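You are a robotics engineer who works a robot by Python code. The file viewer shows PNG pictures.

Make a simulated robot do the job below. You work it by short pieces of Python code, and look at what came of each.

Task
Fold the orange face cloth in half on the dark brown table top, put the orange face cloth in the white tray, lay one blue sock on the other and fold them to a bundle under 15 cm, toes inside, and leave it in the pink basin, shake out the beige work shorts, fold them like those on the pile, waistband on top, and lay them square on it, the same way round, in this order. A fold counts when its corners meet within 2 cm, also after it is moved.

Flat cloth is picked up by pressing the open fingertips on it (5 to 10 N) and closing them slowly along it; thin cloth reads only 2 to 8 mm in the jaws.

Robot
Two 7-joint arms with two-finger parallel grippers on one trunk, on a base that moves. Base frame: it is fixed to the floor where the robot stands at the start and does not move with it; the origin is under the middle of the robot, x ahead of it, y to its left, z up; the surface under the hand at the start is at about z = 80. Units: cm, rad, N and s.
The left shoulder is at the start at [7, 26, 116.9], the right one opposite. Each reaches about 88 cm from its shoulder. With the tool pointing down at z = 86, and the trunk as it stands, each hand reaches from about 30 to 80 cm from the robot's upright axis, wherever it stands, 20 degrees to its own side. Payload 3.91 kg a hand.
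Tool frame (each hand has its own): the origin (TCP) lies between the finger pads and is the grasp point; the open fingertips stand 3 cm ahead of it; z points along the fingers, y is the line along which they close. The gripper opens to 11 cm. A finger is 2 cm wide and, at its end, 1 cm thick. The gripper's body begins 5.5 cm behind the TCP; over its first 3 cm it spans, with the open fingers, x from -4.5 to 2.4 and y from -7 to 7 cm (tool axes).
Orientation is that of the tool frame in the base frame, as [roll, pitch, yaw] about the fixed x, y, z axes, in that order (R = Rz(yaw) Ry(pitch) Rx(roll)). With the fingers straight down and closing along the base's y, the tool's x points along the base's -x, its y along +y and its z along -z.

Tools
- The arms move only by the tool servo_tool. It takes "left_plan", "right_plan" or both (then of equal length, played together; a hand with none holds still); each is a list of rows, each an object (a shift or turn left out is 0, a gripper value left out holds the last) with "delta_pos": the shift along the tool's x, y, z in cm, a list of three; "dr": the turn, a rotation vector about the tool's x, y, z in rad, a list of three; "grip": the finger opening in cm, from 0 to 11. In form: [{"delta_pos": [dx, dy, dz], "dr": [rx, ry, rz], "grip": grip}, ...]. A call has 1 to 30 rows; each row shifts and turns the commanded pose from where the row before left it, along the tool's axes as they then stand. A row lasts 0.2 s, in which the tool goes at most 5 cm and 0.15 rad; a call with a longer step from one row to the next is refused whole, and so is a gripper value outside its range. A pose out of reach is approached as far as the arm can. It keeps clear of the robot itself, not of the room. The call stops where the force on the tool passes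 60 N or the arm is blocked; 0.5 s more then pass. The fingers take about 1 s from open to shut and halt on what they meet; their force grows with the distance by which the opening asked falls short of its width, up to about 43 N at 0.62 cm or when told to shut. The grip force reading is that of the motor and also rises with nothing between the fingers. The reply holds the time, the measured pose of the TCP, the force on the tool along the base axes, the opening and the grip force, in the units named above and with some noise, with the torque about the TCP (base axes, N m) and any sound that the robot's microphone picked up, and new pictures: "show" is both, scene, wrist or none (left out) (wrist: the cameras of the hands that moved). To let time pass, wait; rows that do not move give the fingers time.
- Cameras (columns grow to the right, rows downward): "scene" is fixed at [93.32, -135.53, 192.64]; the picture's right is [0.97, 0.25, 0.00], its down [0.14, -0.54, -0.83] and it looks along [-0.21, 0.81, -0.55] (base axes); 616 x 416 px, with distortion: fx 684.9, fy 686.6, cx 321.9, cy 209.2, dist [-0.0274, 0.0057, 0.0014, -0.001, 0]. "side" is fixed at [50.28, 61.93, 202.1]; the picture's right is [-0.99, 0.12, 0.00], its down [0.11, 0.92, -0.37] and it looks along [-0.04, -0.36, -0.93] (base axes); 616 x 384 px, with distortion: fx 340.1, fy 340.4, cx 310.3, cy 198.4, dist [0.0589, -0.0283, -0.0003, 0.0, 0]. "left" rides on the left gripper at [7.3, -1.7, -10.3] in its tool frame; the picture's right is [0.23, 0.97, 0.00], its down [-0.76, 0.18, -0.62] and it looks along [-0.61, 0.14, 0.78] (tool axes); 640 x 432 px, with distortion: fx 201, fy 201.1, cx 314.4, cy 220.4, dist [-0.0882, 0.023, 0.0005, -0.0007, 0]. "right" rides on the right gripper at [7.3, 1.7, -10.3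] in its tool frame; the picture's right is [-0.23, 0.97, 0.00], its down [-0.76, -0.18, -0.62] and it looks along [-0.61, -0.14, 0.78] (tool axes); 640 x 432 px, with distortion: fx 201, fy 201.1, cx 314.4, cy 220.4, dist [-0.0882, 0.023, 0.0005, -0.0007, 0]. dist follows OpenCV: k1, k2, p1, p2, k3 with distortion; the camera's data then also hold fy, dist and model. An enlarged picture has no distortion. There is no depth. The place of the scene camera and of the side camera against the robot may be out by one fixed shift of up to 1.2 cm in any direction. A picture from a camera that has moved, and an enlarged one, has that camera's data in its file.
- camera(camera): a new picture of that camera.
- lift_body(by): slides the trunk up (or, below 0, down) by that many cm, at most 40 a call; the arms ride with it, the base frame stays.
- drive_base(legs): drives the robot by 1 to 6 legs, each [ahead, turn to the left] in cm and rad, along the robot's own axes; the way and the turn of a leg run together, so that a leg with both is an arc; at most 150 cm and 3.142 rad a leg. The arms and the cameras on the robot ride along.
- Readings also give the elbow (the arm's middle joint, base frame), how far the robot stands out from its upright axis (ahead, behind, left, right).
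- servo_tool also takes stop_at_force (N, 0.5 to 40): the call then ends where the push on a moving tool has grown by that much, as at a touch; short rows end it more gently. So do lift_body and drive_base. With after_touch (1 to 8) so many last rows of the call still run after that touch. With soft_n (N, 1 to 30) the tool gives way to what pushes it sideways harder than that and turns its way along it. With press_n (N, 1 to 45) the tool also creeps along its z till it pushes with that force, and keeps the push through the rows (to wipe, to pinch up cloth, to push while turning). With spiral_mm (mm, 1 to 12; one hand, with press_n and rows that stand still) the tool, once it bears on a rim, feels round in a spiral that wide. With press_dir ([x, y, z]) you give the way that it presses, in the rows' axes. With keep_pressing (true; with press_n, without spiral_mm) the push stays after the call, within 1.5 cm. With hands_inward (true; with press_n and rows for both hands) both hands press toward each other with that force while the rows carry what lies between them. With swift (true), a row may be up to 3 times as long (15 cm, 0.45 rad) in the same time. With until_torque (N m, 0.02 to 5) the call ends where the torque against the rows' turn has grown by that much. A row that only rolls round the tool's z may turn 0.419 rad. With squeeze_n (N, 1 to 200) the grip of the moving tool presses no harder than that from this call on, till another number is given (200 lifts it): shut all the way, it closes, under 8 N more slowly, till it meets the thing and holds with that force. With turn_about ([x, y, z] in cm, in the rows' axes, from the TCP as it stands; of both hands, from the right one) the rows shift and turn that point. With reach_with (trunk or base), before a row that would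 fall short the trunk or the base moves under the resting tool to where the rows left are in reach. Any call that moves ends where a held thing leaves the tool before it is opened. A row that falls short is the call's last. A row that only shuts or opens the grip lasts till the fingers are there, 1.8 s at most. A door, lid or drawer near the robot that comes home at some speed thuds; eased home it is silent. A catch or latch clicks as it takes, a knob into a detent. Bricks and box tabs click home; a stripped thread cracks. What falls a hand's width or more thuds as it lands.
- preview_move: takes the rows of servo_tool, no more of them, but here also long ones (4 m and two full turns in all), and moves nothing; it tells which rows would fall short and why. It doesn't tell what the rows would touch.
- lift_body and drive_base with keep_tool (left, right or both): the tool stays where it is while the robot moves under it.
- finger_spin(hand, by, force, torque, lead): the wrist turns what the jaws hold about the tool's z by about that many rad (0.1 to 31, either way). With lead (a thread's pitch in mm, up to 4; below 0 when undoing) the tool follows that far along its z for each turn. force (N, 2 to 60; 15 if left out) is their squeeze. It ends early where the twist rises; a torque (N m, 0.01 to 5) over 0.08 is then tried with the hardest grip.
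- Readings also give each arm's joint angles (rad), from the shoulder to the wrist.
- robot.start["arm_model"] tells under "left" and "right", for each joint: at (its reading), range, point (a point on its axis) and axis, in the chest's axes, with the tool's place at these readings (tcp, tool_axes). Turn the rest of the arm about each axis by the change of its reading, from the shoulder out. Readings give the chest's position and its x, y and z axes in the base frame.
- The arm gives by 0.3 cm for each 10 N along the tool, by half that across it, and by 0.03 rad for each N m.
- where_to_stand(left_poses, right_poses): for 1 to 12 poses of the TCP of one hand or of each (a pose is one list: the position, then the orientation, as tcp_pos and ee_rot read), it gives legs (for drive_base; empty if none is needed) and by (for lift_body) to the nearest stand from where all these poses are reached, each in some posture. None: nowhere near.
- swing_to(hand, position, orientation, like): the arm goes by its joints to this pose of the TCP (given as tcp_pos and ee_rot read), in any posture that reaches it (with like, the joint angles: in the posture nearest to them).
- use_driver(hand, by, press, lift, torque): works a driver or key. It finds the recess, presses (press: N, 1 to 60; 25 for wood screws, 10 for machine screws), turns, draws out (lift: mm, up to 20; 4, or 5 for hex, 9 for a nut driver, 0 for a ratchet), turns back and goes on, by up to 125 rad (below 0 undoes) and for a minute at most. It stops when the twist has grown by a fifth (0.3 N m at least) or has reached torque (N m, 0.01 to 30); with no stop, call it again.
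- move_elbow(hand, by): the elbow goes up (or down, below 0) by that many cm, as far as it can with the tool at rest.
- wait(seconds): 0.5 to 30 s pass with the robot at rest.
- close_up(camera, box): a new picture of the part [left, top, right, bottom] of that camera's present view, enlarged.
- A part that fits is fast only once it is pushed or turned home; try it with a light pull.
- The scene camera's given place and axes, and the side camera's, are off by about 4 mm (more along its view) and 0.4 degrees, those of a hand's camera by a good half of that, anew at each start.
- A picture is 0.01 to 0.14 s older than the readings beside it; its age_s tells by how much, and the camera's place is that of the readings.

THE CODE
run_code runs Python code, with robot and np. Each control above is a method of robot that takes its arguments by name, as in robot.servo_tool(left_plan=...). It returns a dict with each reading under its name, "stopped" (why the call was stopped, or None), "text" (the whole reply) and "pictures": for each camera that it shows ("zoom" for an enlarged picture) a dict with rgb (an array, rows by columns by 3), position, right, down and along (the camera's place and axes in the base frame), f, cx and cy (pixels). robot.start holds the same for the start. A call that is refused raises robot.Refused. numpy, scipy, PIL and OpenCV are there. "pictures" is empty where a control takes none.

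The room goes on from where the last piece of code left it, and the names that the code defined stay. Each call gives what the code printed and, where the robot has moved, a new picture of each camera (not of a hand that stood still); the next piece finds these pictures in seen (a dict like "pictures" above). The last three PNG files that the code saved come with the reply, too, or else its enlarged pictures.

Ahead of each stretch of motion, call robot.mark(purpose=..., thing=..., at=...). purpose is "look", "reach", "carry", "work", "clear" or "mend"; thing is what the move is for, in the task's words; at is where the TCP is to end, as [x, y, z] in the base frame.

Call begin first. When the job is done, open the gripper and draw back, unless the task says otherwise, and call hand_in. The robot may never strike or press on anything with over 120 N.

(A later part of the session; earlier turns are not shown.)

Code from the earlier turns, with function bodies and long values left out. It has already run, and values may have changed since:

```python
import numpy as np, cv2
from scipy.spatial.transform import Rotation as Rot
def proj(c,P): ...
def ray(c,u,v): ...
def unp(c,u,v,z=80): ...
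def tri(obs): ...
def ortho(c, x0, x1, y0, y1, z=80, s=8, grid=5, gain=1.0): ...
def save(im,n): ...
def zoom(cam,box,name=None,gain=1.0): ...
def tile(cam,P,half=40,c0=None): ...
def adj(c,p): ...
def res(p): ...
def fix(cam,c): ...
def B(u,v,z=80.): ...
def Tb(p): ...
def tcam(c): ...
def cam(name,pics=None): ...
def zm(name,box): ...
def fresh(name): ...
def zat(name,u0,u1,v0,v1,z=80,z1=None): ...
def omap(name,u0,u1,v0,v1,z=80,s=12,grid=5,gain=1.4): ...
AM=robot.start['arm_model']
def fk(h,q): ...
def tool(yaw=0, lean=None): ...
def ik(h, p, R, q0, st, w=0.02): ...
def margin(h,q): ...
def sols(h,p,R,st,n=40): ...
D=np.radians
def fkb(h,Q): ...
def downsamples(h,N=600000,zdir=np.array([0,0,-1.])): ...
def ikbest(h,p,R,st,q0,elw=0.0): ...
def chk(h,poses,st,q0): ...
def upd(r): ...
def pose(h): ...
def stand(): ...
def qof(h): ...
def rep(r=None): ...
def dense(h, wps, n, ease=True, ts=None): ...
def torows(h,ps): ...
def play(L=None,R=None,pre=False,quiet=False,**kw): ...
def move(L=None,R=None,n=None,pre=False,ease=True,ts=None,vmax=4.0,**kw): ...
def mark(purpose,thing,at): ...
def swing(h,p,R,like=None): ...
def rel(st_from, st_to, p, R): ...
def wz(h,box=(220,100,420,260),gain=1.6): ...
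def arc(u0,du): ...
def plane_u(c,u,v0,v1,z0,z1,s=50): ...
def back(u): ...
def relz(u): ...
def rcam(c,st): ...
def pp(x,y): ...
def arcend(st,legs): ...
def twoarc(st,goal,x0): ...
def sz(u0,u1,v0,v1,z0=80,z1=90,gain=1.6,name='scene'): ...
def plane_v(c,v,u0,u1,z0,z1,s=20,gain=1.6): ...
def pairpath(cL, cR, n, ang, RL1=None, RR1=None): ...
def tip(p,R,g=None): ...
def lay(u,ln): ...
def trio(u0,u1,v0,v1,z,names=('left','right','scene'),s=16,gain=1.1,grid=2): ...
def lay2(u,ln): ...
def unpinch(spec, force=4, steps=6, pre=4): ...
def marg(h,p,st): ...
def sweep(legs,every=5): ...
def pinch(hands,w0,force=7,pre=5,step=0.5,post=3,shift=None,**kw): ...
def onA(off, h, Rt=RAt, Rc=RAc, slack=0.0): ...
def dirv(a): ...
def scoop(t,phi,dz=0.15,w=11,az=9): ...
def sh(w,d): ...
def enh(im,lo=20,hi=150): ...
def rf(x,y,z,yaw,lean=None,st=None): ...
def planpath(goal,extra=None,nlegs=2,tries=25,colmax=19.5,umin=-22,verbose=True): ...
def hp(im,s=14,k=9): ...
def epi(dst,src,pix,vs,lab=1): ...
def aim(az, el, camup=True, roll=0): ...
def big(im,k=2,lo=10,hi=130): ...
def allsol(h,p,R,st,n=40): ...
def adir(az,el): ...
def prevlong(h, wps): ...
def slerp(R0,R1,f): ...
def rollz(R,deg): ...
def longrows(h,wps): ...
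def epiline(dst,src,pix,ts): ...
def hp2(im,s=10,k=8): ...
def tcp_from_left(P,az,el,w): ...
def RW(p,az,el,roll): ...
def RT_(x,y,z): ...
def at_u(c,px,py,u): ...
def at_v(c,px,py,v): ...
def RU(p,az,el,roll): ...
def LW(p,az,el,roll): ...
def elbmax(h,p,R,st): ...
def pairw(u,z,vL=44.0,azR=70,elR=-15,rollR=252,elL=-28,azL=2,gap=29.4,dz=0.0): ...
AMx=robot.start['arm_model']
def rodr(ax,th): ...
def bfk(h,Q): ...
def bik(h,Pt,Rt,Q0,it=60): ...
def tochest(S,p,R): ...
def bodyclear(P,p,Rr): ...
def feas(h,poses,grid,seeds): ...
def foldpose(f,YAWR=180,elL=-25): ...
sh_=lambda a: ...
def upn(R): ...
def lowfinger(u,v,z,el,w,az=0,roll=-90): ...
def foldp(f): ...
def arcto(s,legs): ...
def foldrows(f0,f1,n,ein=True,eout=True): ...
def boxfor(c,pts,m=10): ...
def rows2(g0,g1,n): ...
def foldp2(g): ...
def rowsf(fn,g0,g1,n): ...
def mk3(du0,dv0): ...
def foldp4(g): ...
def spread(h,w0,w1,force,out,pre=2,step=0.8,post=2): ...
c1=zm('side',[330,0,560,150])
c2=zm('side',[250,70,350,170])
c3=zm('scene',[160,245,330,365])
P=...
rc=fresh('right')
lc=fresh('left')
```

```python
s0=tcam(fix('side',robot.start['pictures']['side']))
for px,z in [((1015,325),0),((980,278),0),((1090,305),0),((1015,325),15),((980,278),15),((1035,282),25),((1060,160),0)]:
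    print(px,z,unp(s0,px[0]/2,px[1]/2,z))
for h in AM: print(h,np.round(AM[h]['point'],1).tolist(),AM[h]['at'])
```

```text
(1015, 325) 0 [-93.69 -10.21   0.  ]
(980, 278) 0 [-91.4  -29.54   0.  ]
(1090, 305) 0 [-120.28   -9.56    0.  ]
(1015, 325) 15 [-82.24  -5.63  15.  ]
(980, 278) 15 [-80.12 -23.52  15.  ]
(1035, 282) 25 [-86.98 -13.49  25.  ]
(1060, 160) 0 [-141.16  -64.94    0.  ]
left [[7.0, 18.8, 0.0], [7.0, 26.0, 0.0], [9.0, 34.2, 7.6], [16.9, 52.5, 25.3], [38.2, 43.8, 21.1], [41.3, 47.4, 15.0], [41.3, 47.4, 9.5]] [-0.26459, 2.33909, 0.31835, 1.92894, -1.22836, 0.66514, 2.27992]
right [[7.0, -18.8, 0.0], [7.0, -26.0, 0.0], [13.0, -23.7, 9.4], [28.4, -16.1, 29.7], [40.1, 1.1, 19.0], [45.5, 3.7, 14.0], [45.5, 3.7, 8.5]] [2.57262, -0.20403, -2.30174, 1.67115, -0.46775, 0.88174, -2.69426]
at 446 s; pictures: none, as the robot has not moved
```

```python
def bandR(pitch=0,tilt=0,yaw=0):
    # pitch<0: fingers down; tilt>0: left grip lower; yaw about z
    return (Rot.from_euler('z',D(yaw))*Rot.from_euler('x',D(-tilt))*Rot.from_euler('y',D(-pitch))).as_matrix()
GEO=dict(azL=-20,azR=20,rollL=90,rollR=90,half=6.65)
def band(mid,pitch=0,tilt=0,yaw=0,G=None,g=None):
    G=G or GEO; Rb_=bandR(pitch,tilt,yaw); o=[]
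    for s,az,ro in ((1,G['azL'],G['rollL']),(-1,G['azR'],G['rollR'])):
        R_=Rb_@rollz(aim(az,0,True),ro); o.append(tip(np.array(mid,float)+s*G['half']*Rb_[:,1],R_,g))
    return o
SEEDL=[[-0.25,0.11,-0.55,1.48,-0.69,0,1.3],[0.5,0.4,-0.5,1.6,0,0,1.3],[0.8,0.9,-1.0,1.7,-0.3,0.3,1.0]]
def seedsR(roll): 
    s=-1.3 if roll==-90 else 1.6
    return [[-0.25,0.11,-0.55,1.48,-0.69,0,s],[0.5,0.4,-0.5,1.6,0,0,s],[0.8,0.9,-1.0,1.7,-0.3,0.3,s],[0.3,0.4,-0.5,1.6,0,0,-s]]
KA=[((17.4,38.35,77.3),8,0,0),((22.5,38.35,81),-6,0,0),((30,38.35,105),-25,5,0),((33,38,127),-30,10,0)]
KB=[((28,-25,127),-30,10,0),((42,-28,118),-35,8,-5),((52,-32,106),-40,0,0),((40,-32,95),-30,0,0),((30.7,-32,84.5),-14,0,0)]
import itertools,time
def scan(K,grid,G):
    PL=[band(*k,G=G)[0][:2] for k in K]; PR=[band(*k,G=G)[1][:2] for k in K]
    FL=feas('left',PL,grid,[SEEDL]*len(K)); FR=feas('right',PR,grid,[seedsR(G['rollR'])]*len(K))
    return FL,FR
t0=time.time()
gridB=np.array([(u,v,D(h),z) for u in (-32,-24,-16,-8) for v in (-28,-18,-8,2,12) for h in (-50,-35,-20,-5) for z in (120,131,142)])
FL,FR=scan(KB,gridB,GEO); M=np.minimum(FL,FR); o=np.argsort(-M.min(1))[:25]
for i in o: print(gridB[i][[0,1]],round(np.degrees(gridB[i][2])),gridB[i][3],FL[i].round(2),FR[i].round(2))
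print(time.time()-t0)
```

```text
[-32. -18.] -5 131.0 [0.21 0.22 0.3  0.44 0.4 ] [0.4  0.57 0.49 1.   0.95]
[-32. -18.] -5 142.0 [0.3  0.4  0.18 0.37 0.19] [0.37 0.78 0.22 0.78 0.54]
[-24.  -8.] -5 131.0 [0.11 0.15 0.18 0.3  0.2 ] [0.08 0.53 0.91 0.83 0.92]
[-24. -18.] -5 142.0 [0.09 0.35 0.37 0.44 0.29] [0.07 0.62 0.86 1.01 0.81]
[-24.  -8.] -20 142.0 [0.04 0.5  0.44 0.42 0.18] [0.3  0.83 0.21 0.76 0.5 ]
[-32.  -8.] -5 120.0 [0.12 0.1  0.02 0.27 0.26] [0.44 0.52 0.45 0.94 0.81]
[-24.   2.] -20 131.0 [0.   0.35 0.27 0.3  0.12] [0.41 0.7  0.23 0.94 0.89]
[-32. -28.] -50 120.0 [-1.   -1.   -1.   -1.    0.26] [-1. -1. -1. -1. -1.]
[-32. -28.] -20 142.0 [-1.    0.11  0.64  0.73  0.61] [ 0.37  0.26 -1.    0.21 -1.  ]
[-32. -28.] -5 120.0 [-1.   -1.    0.37  0.53  0.66] [0.46 0.47 0.49 0.86 0.79]
[-32. -28.] -5 131.0 [-1.   -1.    0.44  0.61  0.59] [0.47 0.52 0.44 0.81 0.77]
[-32. -28.] -5 142.0 [-1.    0.44  0.46  0.56  0.44] [0.45 0.64 0.13 0.68 0.43]
[-32. -28.] -35 131.0 [-1.   -1.    0.43  0.51  0.73] [ 0.1  -1.   -1.   -1.    0.14]
[-32. -28.] -35 142.0 [-1.   -1.    0.62  0.79  0.71] [ 0.11 -1.   -1.   -1.   -1.  ]
[-32. -28.] -50 142.0 [-1.   -1.    0.48  0.68  0.72] [-1. -1. -1. -1. -1.]
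[-32. -28.] -50 131.0 [-1.   -1.   -1.    0.39  0.61] [-1. -1. -1. -1. -1.]
[-32. -18.] -35 120.0 [-1.   -1.    0.42  0.43  0.48] [ 0.32 -1.   -1.    0.22  0.47]
[-32. -18.] -50 142.0 [-1.   -1.    0.64  0.74  0.62] [ 0.04 -1.   -1.   -1.   -1.  ]
[-32. -18.] -35 131.0 [-1.   -1.    0.63  0.62  0.66] [ 0.33  0.02 -1.    0.08  0.3 ]
[-32. -18.] -35 142.0 [-1.   -1.    0.7   0.79  0.55] [ 0.34  0.02 -1.   -1.   -1.  ]
[-32. -18.] -20 131.0 [0.06 0.02 0.53 0.66 0.55] [ 0.55  0.47 -1.    0.59  0.66]
[-32. -18.] -20 120.0 [-1.    0.12  0.45  0.65  0.58] [ 0.53  0.42 -1.    0.66  0.8 ]
[-32. -18.] -5 120.0 [-1.    0.01  0.27  0.43  0.45] [0.46 0.5  0.54 0.88 0.76]
[-32. -18.] -20 142.0 [0.09 0.45 0.57 0.59 0.41] [ 0.59  0.48 -1.    0.29 -0.17]
[-32.  -8.] -50 120.0 [-1.    0.01  0.38  0.4   0.49] [ 0.16 -1.   -1.   -1.    0.14]
2.5226938724517822
at 446 s; pictures: none, as the robot has not moved
```

```python
gridB=np.array([(u,v,D(h),z) for u in (-36,-30,-24,-18) for v in (-26,-18,-10,-2,6) for h in (-30,-20,-10,0,10) for z in (122,131,140)])
gridA=np.array([(u,v,D(h),z) for u in (-36,-30,-24,-18,-10) for v in (-2,6,14,22,30,38) for h in (-10,0,10,20,30,40,50) for z in (122,131,140)])
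for azL,azR in [(-20,20),(-10,15),(-25,10),(-5,25)]:
    G=dict(GEO,azL=azL,azR=azR)
    print('==',azL,azR)
    for nm,K,grid in (('A',KA,gridA),('B',KB,gridB)):
        FL,FR=scan(K,grid,G); M=np.minimum(FL,FR); o=np.argsort(-M.min(1))[:6]
        for i in o: print(nm,grid[i][[0,1]],round(np.degrees(grid[i][2])),grid[i][3],FL[i].round(2),FR[i].round(2))
```

```text
== -20 20
A [-36.  14.] 30 122.0 [0.6  0.62 0.43 0.2 ] [0.35 0.44 0.3  0.3 ]
A [-36.   6.] 30 122.0 [0.48 0.68 0.46 0.24] [0.15 0.33 0.34 0.3 ]
A [-36.  22.] 30 122.0 [0.52 0.54 0.35 0.12] [0.5  0.51 0.13 0.28]
A [-36.  30.] 20 131.0 [0.35 0.47 0.47 0.12] [0.46 0.57 0.41 0.36]
A [-24.  38.] 0 131.0 [0.53 0.66 0.25 0.12] [0.56 0.71 0.24 0.28]
A [-30.  38.] 0 131.0 [0.5  0.62 0.43 0.11] [0.53 0.7  0.41 0.46]
B [-30. -10.] -10 131.0 [0.19 0.23 0.27 0.38 0.29] [0.38 0.63 0.4  1.03 1.01]
B [-30. -18.] 0 131.0 [0.22 0.18 0.21 0.38 0.35] [0.24 0.51 0.81 0.89 0.97]
B [-30. -18.] 0 140.0 [0.3  0.32 0.18 0.33 0.2 ] [0.2  0.65 0.67 1.04 0.8 ]
B [-30. -18.] -10 140.0 [0.17 0.37 0.41 0.48 0.34] [0.38 0.73 0.26 0.81 0.61]
B [-24. -10.] -10 140.0 [0.15 0.36 0.31 0.36 0.17] [0.12 0.69 0.71 1.05 0.8 ]
B [-30. -10.] -10 140.0 [0.33 0.37 0.25 0.33 0.1 ] [0.35 0.79 0.17 0.79 0.6 ]
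== -10 15
A [-36.  38.] -10 131.0 [0.39 0.55 0.47 0.24] [0.28 0.49 0.66 0.47]
A [-36.  38.] 0 131.0 [0.33 0.47 0.62 0.21] [0.4  0.61 0.62 0.45]
A [-30.  38.] 0 131.0 [0.37 0.51 0.45 0.2 ] [0.46 0.64 0.44 0.43]
A [-36.  38.] 0 122.0 [0.48 0.55 0.52 0.2 ] [0.6  0.68 0.45 0.44]
A [-30.  30.] 10 131.0 [0.47 0.59 0.51 0.17] [0.33 0.53 0.41 0.36]
A [-36.  14.] 30 122.0 [0.55 0.58 0.41 0.16] [0.26 0.38 0.2  0.27]
B [-30. -26.] 0 140.0 [0.23 0.37 0.3  0.41 0.29] [0.31 0.47 0.67 0.88 0.71]
B [-30. -18.] -10 140.0 [0.2  0.44 0.35 0.4  0.22] [0.37 0.65 0.32 0.79 0.63]
B [-30. -18.] 0 131.0 [0.12 0.21 0.16 0.31 0.24] [0.23 0.46 0.83 0.86 0.95]
B [-30. -26.] -10 140.0 [0.08 0.37 0.49 0.54 0.4 ] [0.4  0.53 0.25 0.65 0.54]
B [-30. -26.] 0 131.0 [0.07 0.16 0.31 0.45 0.41] [0.34 0.43 0.77 0.88 0.81]
B [-30. -26.] 10 131.0 [0.19 0.16 0.06 0.31 0.3 ] [0.17 0.4  0.81 0.72 0.72]
== -25 10
A [-36.  30.] 20 131.0 [0.32 0.49 0.47 0.12] [0.31 0.47 0.4  0.27]
A [-36.  14.] 30 122.0 [0.6  0.63 0.43 0.21] [0.17 0.29 0.11 0.23]
A [-36.  38.] 20 131.0 [0.22 0.36 0.38 0.08] [0.47 0.53 0.31 0.26]
A [-36.  22.] 20 131.0 [0.3  0.6  0.51 0.07] [0.08 0.37 0.36 0.28]
A [-36.  22.] 30 122.0 [0.54 0.55 0.36 0.17] [0.34 0.43 0.06 0.22]
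A [-36.  38.] 10 131.0 [0.4  0.5  0.51 0.04] [0.43 0.55 0.48 0.35]
B [-30. -10.] -10 131.0 [0.26 0.21 0.29 0.41 0.34] [0.36 0.51 0.51 1.   0.96]
B [-30. -18.] 0 131.0 [0.25 0.19 0.23 0.41 0.4 ] [0.24 0.42 0.83 0.84 0.81]
B [-30. -10.] -10 140.0 [0.31 0.36 0.28 0.36 0.18] [0.32 0.65 0.33 0.88 0.63]
B [-30. -18.] -10 140.0 [0.17 0.38 0.43 0.52 0.4 ] [0.38 0.55 0.36 0.77 0.63]
B [-24.  -2.] -10 131.0 [0.19 0.19 0.19 0.29 0.17] [0.14 0.5  0.84 0.89 0.97]
B [-30.  -2.] -10 122.0 [0.18 0.12 0.12 0.28 0.24] [0.43 0.49 0.44 0.96 0.86]
== -5 25
A [-36.  30.] 0 131.0 [0.42 0.56 0.55 0.27] [0.33 0.54 0.72 0.49]
A [-36.  38.] 0 131.0 [0.26 0.41 0.57 0.31] [0.52 0.71 0.63 0.51]
A [-36.   6.] 30 122.0 [0.59 0.63 0.47 0.27] [0.25 0.4  0.44 0.35]
A [-30.  30.] 10 131.0 [0.41 0.53 0.51 0.25] [0.48 0.66 0.37 0.43]
A [-30.  38.] 10 131.0 [0.24 0.38 0.45 0.27] [0.63 0.71 0.27 0.31]
A [-30.  22.] 10 131.0 [0.54 0.67 0.48 0.2 ] [0.26 0.5  0.55 0.43]
B [-30. -26.] 0 140.0 [0.25 0.4  0.27 0.37 0.23] [0.29 0.68 0.62 0.93 0.75]
B [-30. -18.] -10 140.0 [0.11 0.48 0.32 0.35 0.14] [0.39 0.8  0.16 0.79 0.6 ]
B [-30. -26.] -10 140.0 [0.09 0.47 0.46 0.49 0.34] [0.47 0.63 0.13 0.68 0.55]
B [-24. -26.] 0 140.0 [0.07 0.39 0.34 0.4  0.28] [0.08 0.55 0.92 0.94 0.83]
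B [-30. -18.] 0 131.0 [0.05 0.24 0.12 0.27 0.18] [0.25 0.57 0.76 0.93 1.  ]
B [-36. -26.] 0 122.0 [0.02 0.22 0.11 0.39 0.38] [0.48 0.53 0.32 0.99 0.91]
at 446 s; pictures: none, as the robot has not moved
```

```python
US=(-36,-32,-28,-24,-20); VS=(-6,-2,2,6,10); HA=(20,25,30,35,40,45); HB=(-35,-30,-25,-20,-15,-10); ZS=(112,118,124,130,136,142)
gA=np.array([(u,v,D(h),z) for u in US for v in VS for h in HA for z in ZS]); gB=np.array([(u,v,D(h),z) for u in US for v in VS for h in HB for z in ZS])
KA2=[((17.4,38.35,77.3),8,0,0),((22.5,38.35,81),-6,0,0),((30,38.35,105),-25,5,0),((36,36,127),-30,10,10)]
for azL,azR in [(-20,20),(-12,25),(-25,28)]:
    G=dict(GEO,azL=azL,azR=azR); print('==',azL,azR)
    FL,FR=scan(KA2,gA,G); MA=np.minimum(FL,FR).min(1).reshape(len(US),len(VS),-1); FA=(FL,FR)
    FL,FR=scan(KB,gB,G); MB=np.minimum(FL,FR).min(1).reshape(len(US),len(VS),-1); FB=(FL,FR)
    S=np.minimum(MA.max(2),MB.max(2))
    for k in np.argsort(-S.ravel())[:6]:
        i,j=divmod(k,len(VS)); a=MA[i,j].argmax(); b=MB[i,j].argmax(); ia=k*36+a; ib=k*36+b
        print(US[i],VS[j],'A',HA[a//6],ZS[a%6],FA[0][ia].round(2),FA[1][ia].round(2),'B',HB[b//6],ZS[b%6],FB[0][ib].round(2),FB[1][ib].round(2))
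```

```text
== -20 20
-28 2 A 40 112 [0.8  0.73 0.23 0.2 ] [0.14 0.16 0.17 0.28] B -15 124 [0.08 0.19 0.14 0.25 0.14] [0.49 0.62 0.13 1.   1.08]
-24 2 A 45 112 [0.8  0.72 0.18 0.13] [0.11 0.12 0.14 0.22] B -15 130 [0.06 0.25 0.17 0.24 0.06] [0.34 0.65 0.48 1.06 1.01]
-32 -6 A 35 118 [0.32 0.5  0.43 0.05] [0.07 0.28 0.27 0.32] B -10 124 [0.15 0.18 0.16 0.31 0.26] [0.49 0.59 0.16 1.05 1.02]
-24 -2 A 45 112 [0.8  0.73 0.25 0.07] [0.04 0.08 0.14 0.24] B -10 130 [0.08 0.2  0.16 0.25 0.12] [0.21 0.59 0.74 0.94 1.02]
-28 -6 A 35 118 [0.54 0.71 0.37 0.18] [0.03 0.24 0.17 0.32] B -15 136 [0.21 0.35 0.31 0.36 0.19] [0.38 0.74 0.17 0.86 0.75]
-28 -2 A 35 112 [0.88 0.81 0.22 0.15] [0.03 0.08 0.18 0.31] B -15 130 [0.12 0.27 0.23 0.31 0.18] [0.44 0.67 0.2  0.96 0.95]
== -12 25
-32 -6 A 35 112 [0.8  0.75 0.35 0.07] [0.14 0.3  0.27 0.34] B -10 124 [0.05 0.21 0.07 0.26 0.17] [0.51 0.63 0.07 0.99 1.07]
-28 -6 A 40 118 [0.57 0.74 0.41 0.26] [0.09 0.2  0.17 0.34] B -15 136 [0.05 0.4  0.26 0.29 0.05] [0.41 0.79 0.02 0.79 0.67]
-36 2 A 30 118 [0.71 0.74 0.44 0.29] [0.21 0.35 0.42 0.39] B -35 112 [-1.    0.28  0.5   0.53  0.23] [ 0.42 -1.   -1.   -1.    0.46]
-36 -6 A 30 112 [0.76 0.77 0.39 0.06] [0.09 0.3  0.37 0.21] B -35 112 [-1.    0.17  0.51  0.43  0.29] [ 0.36 -1.   -1.   -1.    0.55]
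-36 6 A 25 112 [0.83 0.75 0.22 0.24] [0.3  0.36 0.34 0.39] B -35 112 [-1.    0.36  0.22  0.47  0.2 ] [ 0.33 -1.   -1.   -1.    0.28]
-36 10 A 25 124 [0.64 0.7  0.47 0.16] [0.26 0.44 0.53 0.44] B -35 112 [-1.    0.43 -1.    0.37  0.19] [ 0.23 -1.   -1.   -1.   -0.17]
== -25 28
-24 2 A 45 112 [0.8  0.72 0.22 0.15] [0.23 0.23 0.17 0.27] B -15 130 [0.15 0.22 0.2  0.28 0.14] [0.41 0.71 0.29 0.94 0.9 ]
-28 -2 A 35 118 [0.6  0.75 0.34 0.13] [0.12 0.24 0.23 0.39] B -10 130 [0.27 0.2  0.15 0.27 0.17] [0.42 0.7  0.26 0.95 0.93]
-24 -2 A 45 118 [0.49 0.65 0.37 0.18] [0.14 0.22 0.12 0.31] B -10 130 [0.17 0.17 0.19 0.29 0.18] [0.28 0.66 0.61 1.04 1.06]
-24 6 A 45 112 [0.79 0.71 0.16 0.09] [0.29 0.28 0.14 0.23] B -15 124 [0.11 0.14 0.11 0.22 0.09] [0.5  0.64 0.18 0.97 1.02]
-20 -2 A 45 112 [0.89 0.76 0.18 0.04] [0.11 0.13 0.16 0.27] B -10 130 [0.06 0.15 0.2  0.3  0.18] [0.14 0.61 0.86 0.89 1.  ]
-20 -6 A 45 112 [0.77 0.74 0.26 0.06] [0.04 0.08 0.16 0.3 ] B -15 136 [0.08 0.27 0.36 0.4  0.26] [0.13 0.66 0.73 1.06 0.93]
at 446 s; pictures: none, as the robot has not moved
```

```python
def seedsL(roll):
    s=1.3 if roll==90 else -1.6
    return [[-0.25,0.11,-0.55,1.48,-0.69,0,s],[0.5,0.4,-0.5,1.6,0,0,s],[0.8,0.9,-1.0,1.7,-0.3,0.3,s],[0.3,0.4,-0.5,1.6,0,0,-s]]
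def scan(K,grid,G):
    PL=[band(*k,G=G)[0][:2] for k in K]; PR=[band(*k,G=G)[1][:2] for k in K]
    return feas('left',PL,grid,[seedsL(G['rollL'])]*len(K)),feas('right',PR,grid,[seedsR(G['rollR'])]*len(K))
st=(-28,-2,D(-10),130)
for k in KB:
    l,r=band(*k,G=dict(GEO,azL=-25,azR=28))
    print('L',ikbest('left',l[0],l[1],st,np.array(SEEDL[0])),'\n  R',ikbest('right',r[0],r[1],st,np.array([0.3,0.4,-0.5,1.6,0,0,1.6])))
for azL,azR,rl in [(-25,28,-90),(-20,22,-90)]:
    G=dict(GEO,azL=azL,azR=azR,rollL=rl); print('==',azL,azR,rl)
    FL,FR=scan(KA2,gA,G); MA=np.minimum(FL,FR).min(1).reshape(len(US),len(VS),-1); FA=(FL,FR)
    FL,FR=scan(KB,gB,G); MB=np.minimum(FL,FR).min(1).reshape(len(US),len(VS),-1); FB=(FL,FR)
    S=np.minimum(MA.max(2),MB.max(2))
    for k in np.argsort(-S.ravel())[:6]:
        i,j=divmod(k,len(VS)); a=MA[i,j].argmax(); b=MB[i,j].argmax(); ia=k*36+a; ib=k*36+b
        print(US[i],VS[j],'A',HA[a//6],ZS[a%6],FA[0][ia].round(2),FA[1][ia].round(2),'B',HB[b//6],ZS[b%6],FB[0][ib].round(2),FB[1][ib].round(2))
```

```text
L (array([ 1.04, -0.02, -1.01,  2.07,  0.5 , -1.74,  2.33]), np.float64(0.0005903216011700663), array([ 15.74,  13.16, 112.4 ])) 
  R (array([ 1.92,  0.95, -1.51,  2.1 , -0.89, -0.19,  0.64]), np.float64(9.34617020784011e-05), array([ -8.19, -61.47, 138.56]))
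L (array([ 0.89, -0.18, -0.39,  1.5 , -0.56, -1.21,  2.65]), np.float64(0.0006169212825993425), array([ 12.12,   9.44, 108.82])) 
  R (array([ 1.62,  0.74, -1.43,  1.57, -0.79, -0.18,  0.34]), np.float64(1.627615289877593e-05), array([ -0.26, -57.03, 131.84]))
L (array([ 1.15, -0.23, -0.7 ,  0.68, -0.29, -0.78,  2.65]), np.float64(0.000854103002225321), array([ 15.27,   6.1 , 117.36])) 
  R (array([ 1.52,  0.4 , -1.86,  0.64, -0.35,  0.54,  0.27]), np.float64(7.891834805543764e-05), array([  7.68, -46.83, 127.13]))
L (array([ 0.78, -0.08, -1.14,  1.19,  0.26, -0.86,  2.52]), np.float64(0.0001749065262213214), array([  9.28,  11.78, 104.34])) 
  R (array([ 0.99,  0.76, -1.26,  1.29, -0.3 ,  0.09, -0.19]), np.float64(1.1148437174295336e-05), array([ -5.04, -56.72, 114.48]))
L (array([ 0.6 , -0.17, -1.61,  0.9 ,  0.87, -0.54,  2.45]), np.float64(0.0006381887224693133), array([ 2.21,  9.45, 99.67])) 
  R (array([ 0.58,  0.77, -1.27,  1.28,  0.25,  0.28, -0.47]), np.float64(1.0773321475081374e-05), array([-13.2 , -55.6 , 106.08]))
== -25 28 -90
-28 -2 A 40 112 [0.77 0.86 0.77 0.31] [0.2  0.23 0.22 0.35] B -10 124 [0.42 0.54 0.24 0.42 0.28] [0.49 0.62 0.32 1.07 1.03]
-24 2 A 35 112 [1.06 0.96 0.84 0.6 ] [0.19 0.2  0.21 0.35] B -15 118 [0.37 0.41 0.33 0.43 0.23] [0.48 0.58 0.35 1.02 0.9 ]
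-24 -2 A 45 112 [0.8  0.88 0.74 0.42] [0.16 0.19 0.17 0.29] B -15 124 [0.33 0.43 0.46 0.54 0.32] [0.44 0.63 0.48 1.02 0.99]
-24 6 A 30 112 [0.9  0.8  0.77 0.57] [0.25 0.25 0.22 0.37] B -15 118 [0.29 0.38 0.18 0.33 0.16] [0.47 0.58 0.19 1.05 0.97]
-20 2 A 45 112 [0.99 0.97 0.84 0.6 ] [0.18 0.18 0.16 0.24] B -25 112 [0.21 0.43 0.33 0.39 0.13] [0.52 0.59 0.23 0.96 0.81]
-28 -6 A 40 112 [0.61 0.72 0.63 0.18] [0.12 0.18 0.23 0.35] B -10 124 [0.4  0.52 0.38 0.53 0.38] [0.46 0.61 0.43 1.03 0.97]
== -20 22 -90
-24 2 A 45 112 [0.9  0.88 0.74 0.47] [0.14 0.15 0.15 0.23] B -20 118 [0.31 0.4  0.4  0.48 0.17] [0.5  0.58 0.25 1.04 0.9 ]
-28 -2 A 45 112 [0.73 0.78 0.64 0.21] [0.13 0.16 0.16 0.27] B -15 124 [0.36 0.39 0.36 0.49 0.29] [0.5  0.62 0.21 1.05 1.03]
-32 -6 A 35 112 [0.67 0.77 0.66 0.14] [0.12 0.27 0.23 0.32] B -10 118 [0.42 0.45 0.17 0.47 0.37] [0.48 0.55 0.14 1.06 0.88]
-24 6 A 35 112 [0.92 0.82 0.79 0.57] [0.18 0.17 0.18 0.3 ] B -20 118 [0.28 0.35 0.28 0.39 0.13] [0.49 0.59 0.11 1.04 0.96]
-28 2 A 40 112 [0.9  0.9  0.77 0.48] [0.17 0.18 0.18 0.29] B -15 118 [0.36 0.36 0.18 0.38 0.22] [0.48 0.57 0.09 1.05 0.95]
-28 -6 A 40 118 [0.4  0.61 0.73 0.39] [0.07 0.18 0.14 0.32] B -15 124 [0.35 0.42 0.48 0.6  0.37] [0.5  0.6  0.32 1.05 0.98]
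at 446 s; pictures: none, as the robot has not moved
```

```python
GEO=dict(azL=-20,azR=24,rollL=-90,rollR=90,half=6.15)
gA=np.array([(u,v,D(h),z) for u in (-30,-27,-24) for v in (-2,1,4) for h in (32,36,40,44) for z in (112,116,120,124)])
gB=np.array([(u,v,D(h),z) for u in (-30,-27,-24) for v in (-2,1,4) for h in (-22,-18,-14,-10) for z in (112,116,120,124)])
FA=scan(KA2,gA,GEO); FB=scan(KB,gB,GEO)
MA=np.minimum(*FA).min(1).reshape(9,4,4); MB=np.minimum(*FB).min(1).reshape(9,4,4)
for k in range(9):
    print(gA[k*16][:2],'A by z',MA[k].max(0).round(2),np.array((32,36,40,44))[MA[k].argmax(0)],'B by z',MB[k].max(0).round(2),np.array((-22,-18,-14,-10))[MB[k].argmax(0)])
st=(-26,2,D(38),118)
for k in KA2:
    l,r=band(*k)
    print('L',ikbest('left',l[0],l[1],st,np.array([0.5,0.4,-0.5,1.6,0,0,-1.6])),'\n  R',ikbest('right',r[0],r[1],st,np.array([0.5,0.1,-1.0,1.3,0,0,0])))
```

```text
[-30.  -2.] A by z [ 0.14  0.15  0.11 -0.17] [40 44 44 36] B by z [0.01 0.05 0.07 0.06] [-10 -10 -10 -10]
[-30.   1.] A by z [0.2  0.17 0.15 0.07] [40 40 40 40] B by z [-1. -1. -1. -1.] [-22 -22 -22 -22]
[-30.   4.] A by z [0.22 0.2  0.16 0.16] [36 32 36 40] B by z [-1. -1. -1. -1.] [-22 -22 -22 -22]
[-27.  -2.] A by z [ 0.13  0.11  0.11 -1.  ] [44 44 44 32] B by z [0.19 0.24 0.26 0.26] [-14 -14 -14 -14]
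[-27.   1.] A by z [0.17 0.15 0.11 0.07] [44 40 40 44] B by z [0.15 0.18 0.2  0.19] [-14 -14 -14 -14]
[-27.   4.] A by z [0.2  0.17 0.13 0.09] [36 36 36 40] B by z [0.03 0.06 0.07 0.08] [-14 -14 -14 -14]
[-24.  -2.] A by z [ 0.09  0.07  0.03 -1.  ] [44 44 44 32] B by z [0.14 0.2  0.24 0.26] [-22 -22 -22 -22]
[-24.   1.] A by z [0.14 0.12 0.08 0.02] [44 44 44 44] B by z [0.11 0.16 0.18 0.16] [-22 -22 -18 -22]
[-24.   4.] A by z [0.17 0.15 0.1  0.04] [40 36 36 36] B by z [0.07 0.12 0.14 0.03] [-18 -18 -18 -14]
L (array([ 0.41,  0.38, -0.71,  1.18, -0.34,  0.61, -1.2 ]), np.float64(9.981818382432693e-06), array([-31.06,  46.43,  85.98])) 
  R (array([ 0.06, -0.26, -0.9 ,  1.18,  1.19,  0.29, -1.53]), np.float64(0.0017110537444274968), array([-8.54, -2.16, 82.22]))
L (array([ 0.53,  0.38, -0.71,  1.33, -0.46,  0.21, -1.  ]), np.float64(6.0749484694835334e-06), array([-27.97,  48.8 ,  88.27])) 
  R (array([ 0.12, -0.18, -0.88,  1.53,  1.16, -0.15, -1.69]), np.float64(0.000743365615452655), array([-4.88, -3.13, 81.69]))
L (array([ 1.23,  0.41, -0.98,  1.45, -0.78, -0.08, -0.12]), np.float64(1.9972580057030387e-05), array([-17.27,  57.83, 107.61])) 
  R (array([ 1.09,  0.29, -1.12,  2.04, -0.  , -1.96, -0.23]), np.float64(0.004308593227973747), array([ 26.91,   0.01, 102.05]))
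L (array([ 1.81,  0.24, -1.25,  1.19, -0.85,  0.03,  0.45]), np.float64(3.1712830681529256e-05), array([-11.91,  53.96, 127.95])) 
  R (array([ 1.26,  0.01, -0.33,  1.82, -0.  , -1.99, -1.15]), np.float64(1.9170938024007038), array([ 24.17,   9.05, 109.03]))
at 446 s; pictures: none, as the robot has not moved
```

```python
def track(h,poses,stands,q0):
    Q=np.array([q0],float); out=[]
    for (p_,R_),s in zip(poses,stands):
        pc,Rc,Z=tochest(np.array([s]),p_,R_)
        Q,err,mg,P,p,Rr=bik(h,pc,Rc,Q,14 if out else 60)
        out.append((Q[0].copy(),err[0],mg[0],bodyclear(P,p,Rr)[0],Z[0].T@P[0,3]+[s[0],s[1],s[3]]))
    return out
def interpK(K,m=5):
    o=[]
    for a,b in zip(K[:-1],K[1:]):
        for t in np.arange(m)/m: o.append((np.array(a[0])*(1-t)+np.array(b[0])*t,*[x*(1-t)+y*t for x,y in zip(a[1:],b[1:])]))
    return o+[K[-1]]
def whole(G,sA,sB,KA_,KB_,qL,qR,verbose=False):
    ka=interpK(KA_); kb=interpK(KB_); res=[]
    for i,(h,q0) in enumerate((('left',qL),('right',qR))):
        PA=[band(*k,G=G)[i][:2] for k in ka]; PB=[band(*k,G=G)[i][:2] for k in kb]
        pa=rel(sA,sB,*PA[-1])
        mid=[(pa[0]*(1-t)+PB[0][0]*t,slerp(pa[1],PB[0][1],t)) for t in (0.25,0.5,0.75)]
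        o=track(h,PA+mid+PB,[sA]*len(PA)+[sB]*(3+len(PB)),q0)
        m=np.array([x[2] if x[1]<0.15 and x[3]>2 else -1 for x in o]); res.append((m[:len(PA)].min(),m[len(PA):].min()))
        if verbose:
            for x in o[::3]+[o[-1]]: print(h[0],x[0],'err %.2f mg %.2f cl %.1f'%x[1:4],x[4])
    return np.round(res,2).ravel()
KA3=[((17.4,38.35,77.3),8,0,0),((22.5,38.35,81),-6,0,0),((30,36,105),-25,5,10),((32,30,127),-30,10,25)]
qL0=[0.41,0.38,-0.71,1.18,-0.34,0.61,-1.2]
for azL,azR in [(-20,24),(-15,32),(-12,40),(-20,35)]:
    for sA,sB in [((-26,1,D(38),118),(-26,1,D(-15),118)),((-27,-1,D(40),116),(-27,-1,D(-14),120)),((-25,4,D(36),116),(-25,4,D(-18),118))]:
        G=dict(GEO,azL=azL,azR=azR)
        print(azL,azR,np.round(sA,1),[whole(G,sA,sB,KA3,KB,qL0,q).tolist() for q in ([0.06,-0.26,-0.9,1.18,1.19,0.29,-1.53],[0.7,0.3,-2,1.3,0,1.0,0])])
```

```text
-20 24 [-26.    1.    0.7 118. ] [[0.32, 0.19, -1.0, -1.0], [0.32, 0.19, -1.0, -1.0]]
-20 24 [-27.   -1.    0.7 116. ] [[0.34, 0.2, -1.0, -1.0], [0.34, 0.2, -1.0, -1.0]]
-20 24 [-25.    4.    0.6 116. ] [[0.32, 0.17, -1.0, -1.0], [0.32, 0.17, -1.0, -1.0]]
-15 32 [-26.    1.    0.7 118. ] [[0.29, 0.08, -1.0, -1.0], [0.29, 0.08, -1.0, -1.0]]
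-15 32 [-27.   -1.    0.7 116. ] [[0.29, 0.13, -1.0, -1.0], [0.29, 0.13, -1.0, -1.0]]
-15 32 [-25.    4.    0.6 116. ] [[0.29, 0.07, -1.0, -1.0], [0.29, 0.07, -1.0, -1.0]]
-12 40 [-26.    1.    0.7 118. ] [[0.26, -1.0, -1.0, -1.0], [0.26, -1.0, -1.0, -1.0]]
-12 40 [-27.   -1.    0.7 116. ] [[0.27, 0.04, -1.0, -1.0], [0.27, 0.04, -1.0, -1.0]]
-12 40 [-25.    4.    0.6 116. ] [[0.27, -1.0, -1.0, -1.0], [0.27, -1.0, -1.0, -1.0]]
-20 35 [-26.    1.    0.7 118. ] [[0.32, 0.19, -1.0, -1.0], [0.32, 0.19, -1.0, -1.0]]
-20 35 [-27.   -1.    0.7 116. ] [[0.34, 0.2, -1.0, -1.0], [0.34, 0.2, -1.0, -1.0]]
-20 35 [-25.    4.    0.6 116. ] [[0.32, 0.17, -1.0, -1.0], [0.32, 0.17, -1.0, -1.0]]
at 446 s; pictures: none, as the robot has not moved
```

```python
G=dict(GEO,azL=-20,azR=30)
sA,sB=(-26,1,D(38),118),(-26,1,D(-15),118)
print(whole(G,sA,sB,KA3,KB,qL0,[0.06,-0.26,-0.9,1.18,1.19,0.29,-1.53],True))
for k in KA3:
    r=band(*k,G=G)[1]; S=allsol('right',r[0],r[1],sA,30); 
    u=[]
    for m,q,el in S:
        if all(np.abs(q-x).max()>0.35 for x in u): u.append(q); print(round(m,2),q,el)
    print()
```

```text
l [ 0.43  0.39 -0.75  1.16 -0.3   0.63 -1.16] err 0.00 mg 0.80 cl 19.6 [-30.86  46.21  86.5 ]
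l [ 0.5   0.41 -0.76  1.27 -0.36  0.39 -1.05] err 0.00 mg 0.81 cl 20.2 [-29.55  47.84  87.9 ]
l [ 0.61  0.42 -0.75  1.46 -0.45  0.03 -0.82] err 0.00 mg 0.82 cl 21.2 [-27.34  50.07  90.3 ]
l [ 0.92  0.38 -0.74  1.65 -0.75 -0.4  -0.28] err 0.00 mg 0.72 cl 23.9 [-20.19  53.67  98.06]
l [ 1.31  0.3  -0.84  1.7  -1.03 -0.56  0.34] err 0.00 mg 0.44 cl 27.3 [-13.69  55.17 110.42]
l [ 1.8   0.23 -1.11  1.62 -1.14 -0.48  0.93] err 0.00 mg 0.32 cl 26.1 [-11.58  52.73 127.75]
l [ 2.33  0.08 -1.69  1.85 -1.2  -0.45  1.88] err 0.00 mg 0.27 cl 17.6 [ 14.32  17.04 143.86]
l [ 2.37  0.01 -1.93  1.76 -1.02 -0.4   1.93] err 0.00 mg 0.41 cl 17.6 [ 12.92  14.67 144.5 ]
l [ 2.13  0.06 -1.94  1.48 -0.83 -0.38  1.52] err 0.00 mg 0.46 cl 21.0 [ 18.87  15.14 137.29]
l [ 1.94 -0.06 -1.92  1.11 -0.84 -0.32  1.29] err 0.00 mg 0.34 cl 22.7 [ 20.36  10.   130.49]
l [ 1.77 -0.15 -1.86  0.91 -0.84 -0.41  1.13] err 0.00 mg 0.25 cl 23.6 [ 20.46   6.61 124.39]
l [ 1.62 -0.1  -1.79  1.26 -0.9  -0.85  1.24] err 0.00 mg 0.30 cl 24.5 [ 21.8    8.11 119.28]
l [ 1.43 -0.12 -1.82  1.4  -0.82 -1.24  1.18] err 0.00 mg 0.29 cl 23.9 [ 21.06   7.68 111.89]
l [ 1.31 -0.21 -2.08  1.39 -0.53 -1.5   1.1 ] err 0.00 mg 0.19 cl 22.0 [ 18.34   4.97 107.28]
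l [ 1.31 -0.21 -2.08  1.39 -0.53 -1.5   1.1 ] err 0.00 mg 0.19 cl 22.0 [ 18.34   4.97 107.28]
r [ 0.03 -0.21 -0.87  1.28  1.03  0.27 -1.6 ] err 0.00 mg 0.20 cl 10.6 [-8.11 -5.29 81.53]
r [ 0.06 -0.16 -0.86  1.48  1.01  0.   -1.65] err 0.00 mg 0.25 cl 12.3 [-6.04 -6.04 81.19]
r [ 0.15 -0.11 -0.83  1.79  1.03 -0.41 -1.83] err 0.00 mg 0.29 cl 12.2 [-2.53 -5.52 81.34]
r [ 0.47 -0.4  -0.46  2.12  1.45 -0.98 -2.78] err 0.15 mg 0.00 cl 9.7 [-0.24  8.45 88.61]
r [ 1.72 -0.4   1.97  2.51 -1.47 -1.81 -1.62] err 44.12 mg 0.00 cl 19.6 [ 16.21  16.36 122.13]
r [ 1.26 -0.31  0.26  2.01 -0.19 -2.01 -1.63] err 8.91 mg 0.00 cl 22.7 [ 16.88  15.1  109.84]
r [ 1.32 -0.27  0.3   1.96  0.24 -2.01 -2.18] err 14.90 mg 0.00 cl 23.4 [ 11.43 -26.38 111.6 ]
r [ 1.28 -0.31  0.4   1.76  0.27 -2.01 -2.34] err 8.89 mg 0.00 cl 22.9 [ 11.2  -25.14 110.4 ]
r [ 1.26 -0.3   0.41  1.47  0.38 -1.94 -2.45] err 0.00 mg 0.07 cl 22.8 [ 10.99 -25.68 109.42]
r [ 1.33 -0.28  0.72  1.08  0.26 -1.69 -2.54] err 0.00 mg 0.12 cl 23.6 [ 11.36 -27.25 111.32]
r [ 1.3  -0.22  0.94  0.88 -0.03 -1.56 -2.45] err 0.00 mg 0.19 cl 23.8 [ 10.83 -29.95 109.65]
r [ 1.16 -0.38  1.24  1.31 -0.39 -1.73 -2.47] err 0.00 mg 0.02 cl 20.7 [  9.35 -23.71 104.32]
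r [ 1.25 -0.4   1.86  1.46 -0.87 -1.86 -2.59] err 1.07 mg 0.00 cl 21.1 [  9.85 -23.08 105.8 ]
r [ 1.32 -0.27  2.39  1.47 -1.04 -2.01 -2.96] err 0.44 mg 0.00 cl 22.4 [ 10.18 -27.18 106.51]
r [ 1.32 -0.27  2.39  1.47 -1.04 -2.01 -2.96] err 0.44 mg 0.00 cl 22.4 [ 10.18 -27.18 106.51]
[ 0.32  0.19 -1.   -1.  ]
0.24 [ 0.13 -0.15 -1.07  1.22  1.23  0.14 -1.48] [-4.81 -4.72 81.51]
0.09 [-0.08 -0.31 -0.6   1.34  0.72  0.41 -1.79] [-12.8   -5.1   82.36]

0.3 [ 0.14 -0.1  -0.92  1.57  1.09 -0.22 -1.64] [-2.7  -5.88 81.24]
0.09 [-0.05 -0.31 -0.53  1.63  0.67 -0.04 -1.86] [-11.9   -4.31  82.4 ]
0.08 [ 1.23  0.02 -2.27  1.66 -0.32 -1.92  1.09] [ 22.12   7.75 103.62]
0.06 [ 0.35  0.01 -1.29  1.5   1.41 -0.43 -1.49] [ 4.87 -4.58 82.76]
0.05 [ 1.14  0.05 -2.06  1.62 -0.73 -1.96  1.31] [ 21.81   6.14 100.83]

0.33 [ 0.8   0.3  -0.75  2.17  0.02 -1.68 -0.67] [23.23 -5.32 93.98]
0.32 [ 0.68  0.11 -0.41  2.16 -0.51 -1.69 -0.52] [17.67 -1.49 90.37]
0.3 [ 1.19  0.47 -1.44  2.15  0.93 -1.71 -0.91] [ 30.23  -6.26 105.44]
0.13 [ 1.42  0.44 -1.78  2.14  1.33 -1.74 -1.  ] [ 31.39  -4.24 112.02]
0.02 [ 0.66 -0.35  0.16  2.13 -1.45 -1.76 -0.31] [ 7.05  9.58 91.65]
0.02 [ 1.99  0.23 -2.01  2.13 -1.45 -0.93  2.12] [ 26.54   1.61 132.03]

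0.08 [-0.65  2.49  1.21  1.96 -0.98 -0.15  1.2 ] [ 24.17 -19.05 142.64]
0.02 [ 2.08  0.66 -1.28  1.92 -1.45 -0.28  1.11] [ 29.81 -15.03 134.33]
at 446 s; pictures: none, as the robot has not moved
```

```python
def bik0(h,Pt,Rt,Q0,it=8):
    rg=np.array(AMx[h]['range']); Q=Q0.copy()
    for k in range(it):
        p,Rr,P,A=bfk(h,Q)
        e=np.hstack([(Pt-p)/20,Rot.from_matrix(Rt@Rr.transpose(0,2,1)).as_rotvec()])
        J=np.concatenate([np.cross(A,p[:,None]-P)/20,A],2).transpose(0,2,1)
        Jp=J.transpose(0,2,1)@np.linalg.inv(J@J.transpose(0,2,1)+1e-3*np.eye(6))
        dq=np.einsum('nij,nj->ni',Jp,e); dq*=np.minimum(1,0.35/(np.abs(dq).max(1,keepdims=True)+1e-9))
        Q=np.clip(Q+dq,rg[:,0],rg[:,1])
    p,Rr,P,A=bfk(h,Q)
    err=np.linalg.norm(Pt-p,axis=1)+20*np.linalg.norm(Rot.from_matrix(Rt@Rr.transpose(0,2,1)).as_rotvec(),axis=1)
    mg=np.minimum(Q-rg[:,0],rg[:,1]-Q); mg[:,3]=np.minimum(mg[:,3],Q[:,3]-0.35)
    return Q,np.where((err<0.15)&(bodyclear(P,p,Rr)>2),mg.min(1),-1)
def mkpath(G,segs):
    # segs: list of (key, stand); interpolates in the chest frame
    out=[[],[]]
    for (k0,s0),(k1,s1) in zip(segs[:-1],segs[1:]):
        for i in (0,1):
            a=band(*k0,G=G)[i]; b=band(*k1,G=G)[i]
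            pa,Ra,_=tochest(np.array([s0]),a[0],a[1]); pb,Rb_,_=tochest(np.array([s1]),b[0],b[1])
            n=max(1,int(max(np.linalg.norm(pb-pa)/4,Rot.from_matrix(Ra[0].T@Rb_[0]).magnitude()/0.12)+0.5))
            for t in np.arange(1,n+1)/n: out[i].append((pa[0]*(1-t)+pb[0]*t,slerp(Ra[0],Rb_[0],t)))
    return out
def greedy(h,path,q0):
    Q=np.array([q0],float); o=[]
    for j,(p_,R_) in enumerate(path):
        Q,err,mg,P,p,Rr=bik(h,p_[None],R_[None],Q,60 if j==0 else 13)
        o.append((Q[0].copy(),mg[0] if err[0]<0.15 and bodyclear(P,p,Rr)[0]>2 else -1))
    return o
def segsfor(u,v,hA,hB,zA,zH,zE,ph=-25):
    sA=(u,v,D(hA),zA); sH=(u,v,D(hA),zH); sB=(u,v,D(hB),zH); sE=(u,v,D(hB),zE)
    return [(((17.4,38.35,77.3),8,0,0),sA),(((22.5,38.35,81),-6,0,0),sA),(((24,38.35,85),-14,0,0),sA),(((24,38.35,85+zH-zA),-14,0,0),sH),(((30,32,127),ph,10,20),sH),
            (((28,-25,127),ph,10,0),sB),(((42,-28,118),ph-5,8,-5),sB),(((52,-32,106),ph-8,0,0),sB),(((52,-32,106),ph-8,0,0),sE),(((40,-32,95),ph,0,0),sE),(((30.7,-32,84.5),-14,0,0),sE)]
qRs=([0.06,-0.26,-0.9,1.18,1.19,0.29,-1.53],[1.23,0.02,-2.27,1.66,-0.32,-1.92,1.09])
for azR in (24,38):
  for cfg in [(-26,1,38,-15,116,136,124),(-26,1,38,-15,116,142,126),(-26,6,34,-20,116,138,122),(-28,14,26,-20,120,140,120)]:
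    G=dict(GEO,azL=-20,azR=azR); PL,PR=mkpath(G,segsfor(*cfg))
    print(azR,cfg); print('  L',sh_([m for q,m in greedy('left',PL,qL0)]))
    for q in qRs: print('  R',sh_([m for q,m in greedy('right',PR,q)]))
```

```text
24 (-26, 1, 38, -15, 116, 136, 124)
  L ############.++###################
  R #####++.............+##.######+####
  R .++++########+...+....+#####+++++++
24 (-26, 1, 38, -15, 116, 142, 126)
  L #################################
  R ######+....++......+#...##########
  R .+++########+......+#...##########
24 (-26, 6, 34, -20, 116, 138, 122)
  L ##################################
  R ######+....++..+....+#.....##+++++#
  R ..+++#######+..+....+#.....##+++++#
24 (-28, 14, 26, -20, 120, 140, 120)
  L ###################.........++++++.
  R ########..##++...++#.........+######
  R .+++########+....++#.........+######
38 (-26, 1, 38, -15, 116, 136, 124)
  L ############.++###################
  R #######+###+.........+#....######++
  R .+######++#+.........+#....######++
38 (-26, 1, 38, -15, 116, 142, 126)
  L #################################
  R ##########+.......+#......#######+
  R .+##################......########
38 (-26, 6, 34, -20, 116, 138, 122)
  L ##################################
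  R ##########+........+#.......#######
  R .+###################.......#######
38 (-28, 14, 26, -20, 120, 140, 120)
  L ###################.........++++++.
  R ###################.............####
  R .+####+.........................####
at 446 s; pictures: none, as the robot has not moved
```

```python
def seedsR(roll):
    return [[a,b,c,1.6,d,e,s] for (a,b,c,d,e) in ((-0.25,0.11,-0.55,-0.69,0),(0.5,0.4,-0.5,0,0),(1.2,0.9,-1.5,-0.5,0.3)) for s in (-1.5,1.5)]
def seedsL(roll): return seedsR(roll)
gA=np.array([(u,v,D(h),z) for u in (-26,-18,-10,-3) for v in (-14,-7,0,7,14) for h in (35,45,55,65,75) for z in (120,130,140)])
gB=np.array([(u,v,D(h),z) for u in (-32,-26,-20) for v in (-32,-24,-16,-8) for h in (-15,-5,5,15,25) for z in (122,131,140)])
KA4=[((17.4,38.35,77.3),8,0,0),((22.5,38.35,81),-6,0,0),((27,38.35,100),-20,5,0)]
for azL,azR,rl in [(-10,45,-90),(0,50,-90),(-10,45,90)]:
    G=dict(GEO,azL=azL,azR=azR,rollL=rl,rollR=-90); print('==',azL,azR,rl)
    for nm,K,grid in (('A',KA4,gA),('B',KB,gB)):
        FL,FR=scan(K,grid,G); M=np.minimum(FL,FR); o=np.argsort(-M.min(1))[:8]
        for i in o: print(nm,grid[i][[0,1]],round(np.degrees(grid[i][2])),grid[i][3],FL[i].round(2),FR[i].round(2))
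```

```text
== -10 45 -90
A [-26.   0.] 35 120.0 [0.86 0.97 0.81] [0.38 0.5  0.46]
A [-26.   7.] 35 130.0 [0.45 0.76 0.83] [0.38 0.58 0.43]
A [-26.  -7.] 45 120.0 [0.42 0.66 0.82] [0.32 0.46 0.49]
A [-18.   7.] 35 130.0 [0.72 0.93 0.6 ] [0.3  0.49 0.32]
A [-26.   0.] 45 120.0 [0.67 0.75 0.8 ] [0.45 0.55 0.29]
A [-18.   0.] 35 120.0 [1.03 0.9  0.56] [0.29 0.39 0.27]
A [-26.  14.] 35 130.0 [0.53 0.69 0.76] [0.53 0.63 0.26]
A [-26.   7.] 35 120.0 [0.86 0.91 0.7 ] [0.54 0.61 0.24]
B [-32. -32.] 5 122.0 [0.43 0.66 0.35 0.67 0.63] [0.53 0.63 0.5  0.39 0.75]
B [-32. -32.] 5 131.0 [0.34 0.77 0.34 0.64 0.58] [0.43 0.54 0.48 0.61 0.77]
B [-26. -16.] -5 122.0 [0.33 0.48 0.37 0.53 0.3 ] [0.41 0.5  0.44 0.3  0.73]
B [-26. -16.] -5 131.0 [0.23 0.51 0.39 0.52 0.3 ] [0.3  0.4  0.43 0.53 0.84]
B [-32. -24.] -5 122.0 [0.35 0.56 0.49 0.71 0.52] [0.64 0.53 0.23 0.45 0.74]
B [-26. -32.] 5 122.0 [0.22 0.6  0.52 0.73 0.6 ] [0.33 0.67 0.47 0.26 0.69]
B [-26. -24.] 5 122.0 [0.32 0.56 0.32 0.53 0.41] [0.26 0.62 0.42 0.21 0.7 ]
B [-32. -32.] -5 122.0 [0.26 0.59 0.67 0.79 0.61] [0.68 0.59 0.21 0.49 0.69]
== 0 50 -90
A [-26.   0.] 35 120.0 [0.86 0.93 0.74] [0.46 0.58 0.45]
A [-26.   7.] 35 130.0 [0.52 0.71 0.77] [0.45 0.64 0.42]
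A [-26.  -7.] 45 120.0 [0.59 0.76 0.82] [0.4  0.54 0.51]
A [-18.   0.] 35 120.0 [0.9  0.81 0.47] [0.37 0.47 0.33]
A [-18.   7.] 35 130.0 [0.72 0.87 0.52] [0.38 0.56 0.3 ]
A [-26.  -7.] 35 120.0 [0.78 0.98 0.86] [0.29 0.42 0.64]
A [-18.  -7.] 45 120.0 [0.85 0.96 0.79] [0.29 0.41 0.34]
A [-26.   0.] 45 120.0 [0.69 0.73 0.78] [0.54 0.6  0.28]
B [-32. -32.] 5 131.0 [0.38 0.61 0.27 0.56 0.44] [0.46 0.49 0.44 0.6  0.79]
B [-32. -32.] 5 122.0 [0.41 0.53 0.27 0.58 0.45] [0.55 0.57 0.5  0.38 0.73]
B [-26. -32.] 5 122.0 [0.26 0.49 0.39 0.6  0.42] [0.35 0.67 0.46 0.26 0.74]
B [-26. -16.] -5 122.0 [0.29 0.39 0.24 0.42 0.24] [0.45 0.46 0.46 0.32 0.69]
B [-26. -24.] -5 122.0 [0.24 0.42 0.38 0.43 0.27] [0.45 0.54 0.47 0.32 0.74]
B [-26. -24.] 5 122.0 [0.35 0.45 0.2  0.43 0.27] [0.29 0.58 0.42 0.23 0.76]
B [-26. -16.] -5 131.0 [0.19 0.38 0.28 0.43 0.19] [0.35 0.37 0.46 0.52 0.85]
B [-26. -24.] 5 131.0 [0.3  0.46 0.22 0.42 0.25] [0.18 0.45 0.4  0.47 0.83]
== -10 45 90
A [-26.   0.] 35 120.0 [0.77 0.78 0.39] [0.38 0.5  0.46]
A [-26.   7.] 35 130.0 [0.45 0.73 0.6 ] [0.38 0.58 0.43]
A [-26.  -7.] 45 120.0 [0.43 0.65 0.55] [0.32 0.46 0.49]
A [-18.   7.] 35 130.0 [0.72 0.79 0.56] [0.3  0.49 0.32]
A [-26.   0.] 45 120.0 [0.68 0.71 0.49] [0.45 0.55 0.29]
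A [-26.  14.] 35 130.0 [0.54 0.67 0.59] [0.53 0.63 0.26]
A [-26.   7.] 35 120.0 [0.83 0.73 0.36] [0.54 0.61 0.24]
A [-26.  -7.] 35 120.0 [0.68 0.82 0.44] [0.21 0.36 0.6 ]
B [-32. -32.] 5 122.0 [0.43 0.69 0.35 0.61 0.59] [0.53 0.63 0.5  0.39 0.75]
B [-32. -32.] 5 131.0 [0.34 0.68 0.33 0.52 0.53] [0.43 0.54 0.48 0.61 0.77]
B [-26. -16.] -5 122.0 [0.33 0.49 0.37 0.5  0.3 ] [0.41 0.5  0.44 0.3  0.73]
B [-26. -16.] -5 131.0 [0.23 0.52 0.38 0.47 0.28] [0.3  0.4  0.43 0.53 0.84]
B [-32. -24.] -5 122.0 [0.35 0.58 0.48 0.65 0.51] [0.64 0.53 0.23 0.45 0.74]
B [-26. -32.] 5 122.0 [0.22 0.61 0.52 0.67 0.6 ] [0.33 0.67 0.47 0.26 0.69]
B [-26. -24.] 5 122.0 [0.32 0.57 0.31 0.49 0.4 ] [0.26 0.62 0.42 0.21 0.7 ]
B [-32. -32.] -5 122.0 [0.26 0.61 0.67 0.68 0.62] [0.68 0.59 0.21 0.49 0.69]
at 446 s; pictures: none, as the robot has not moved
```

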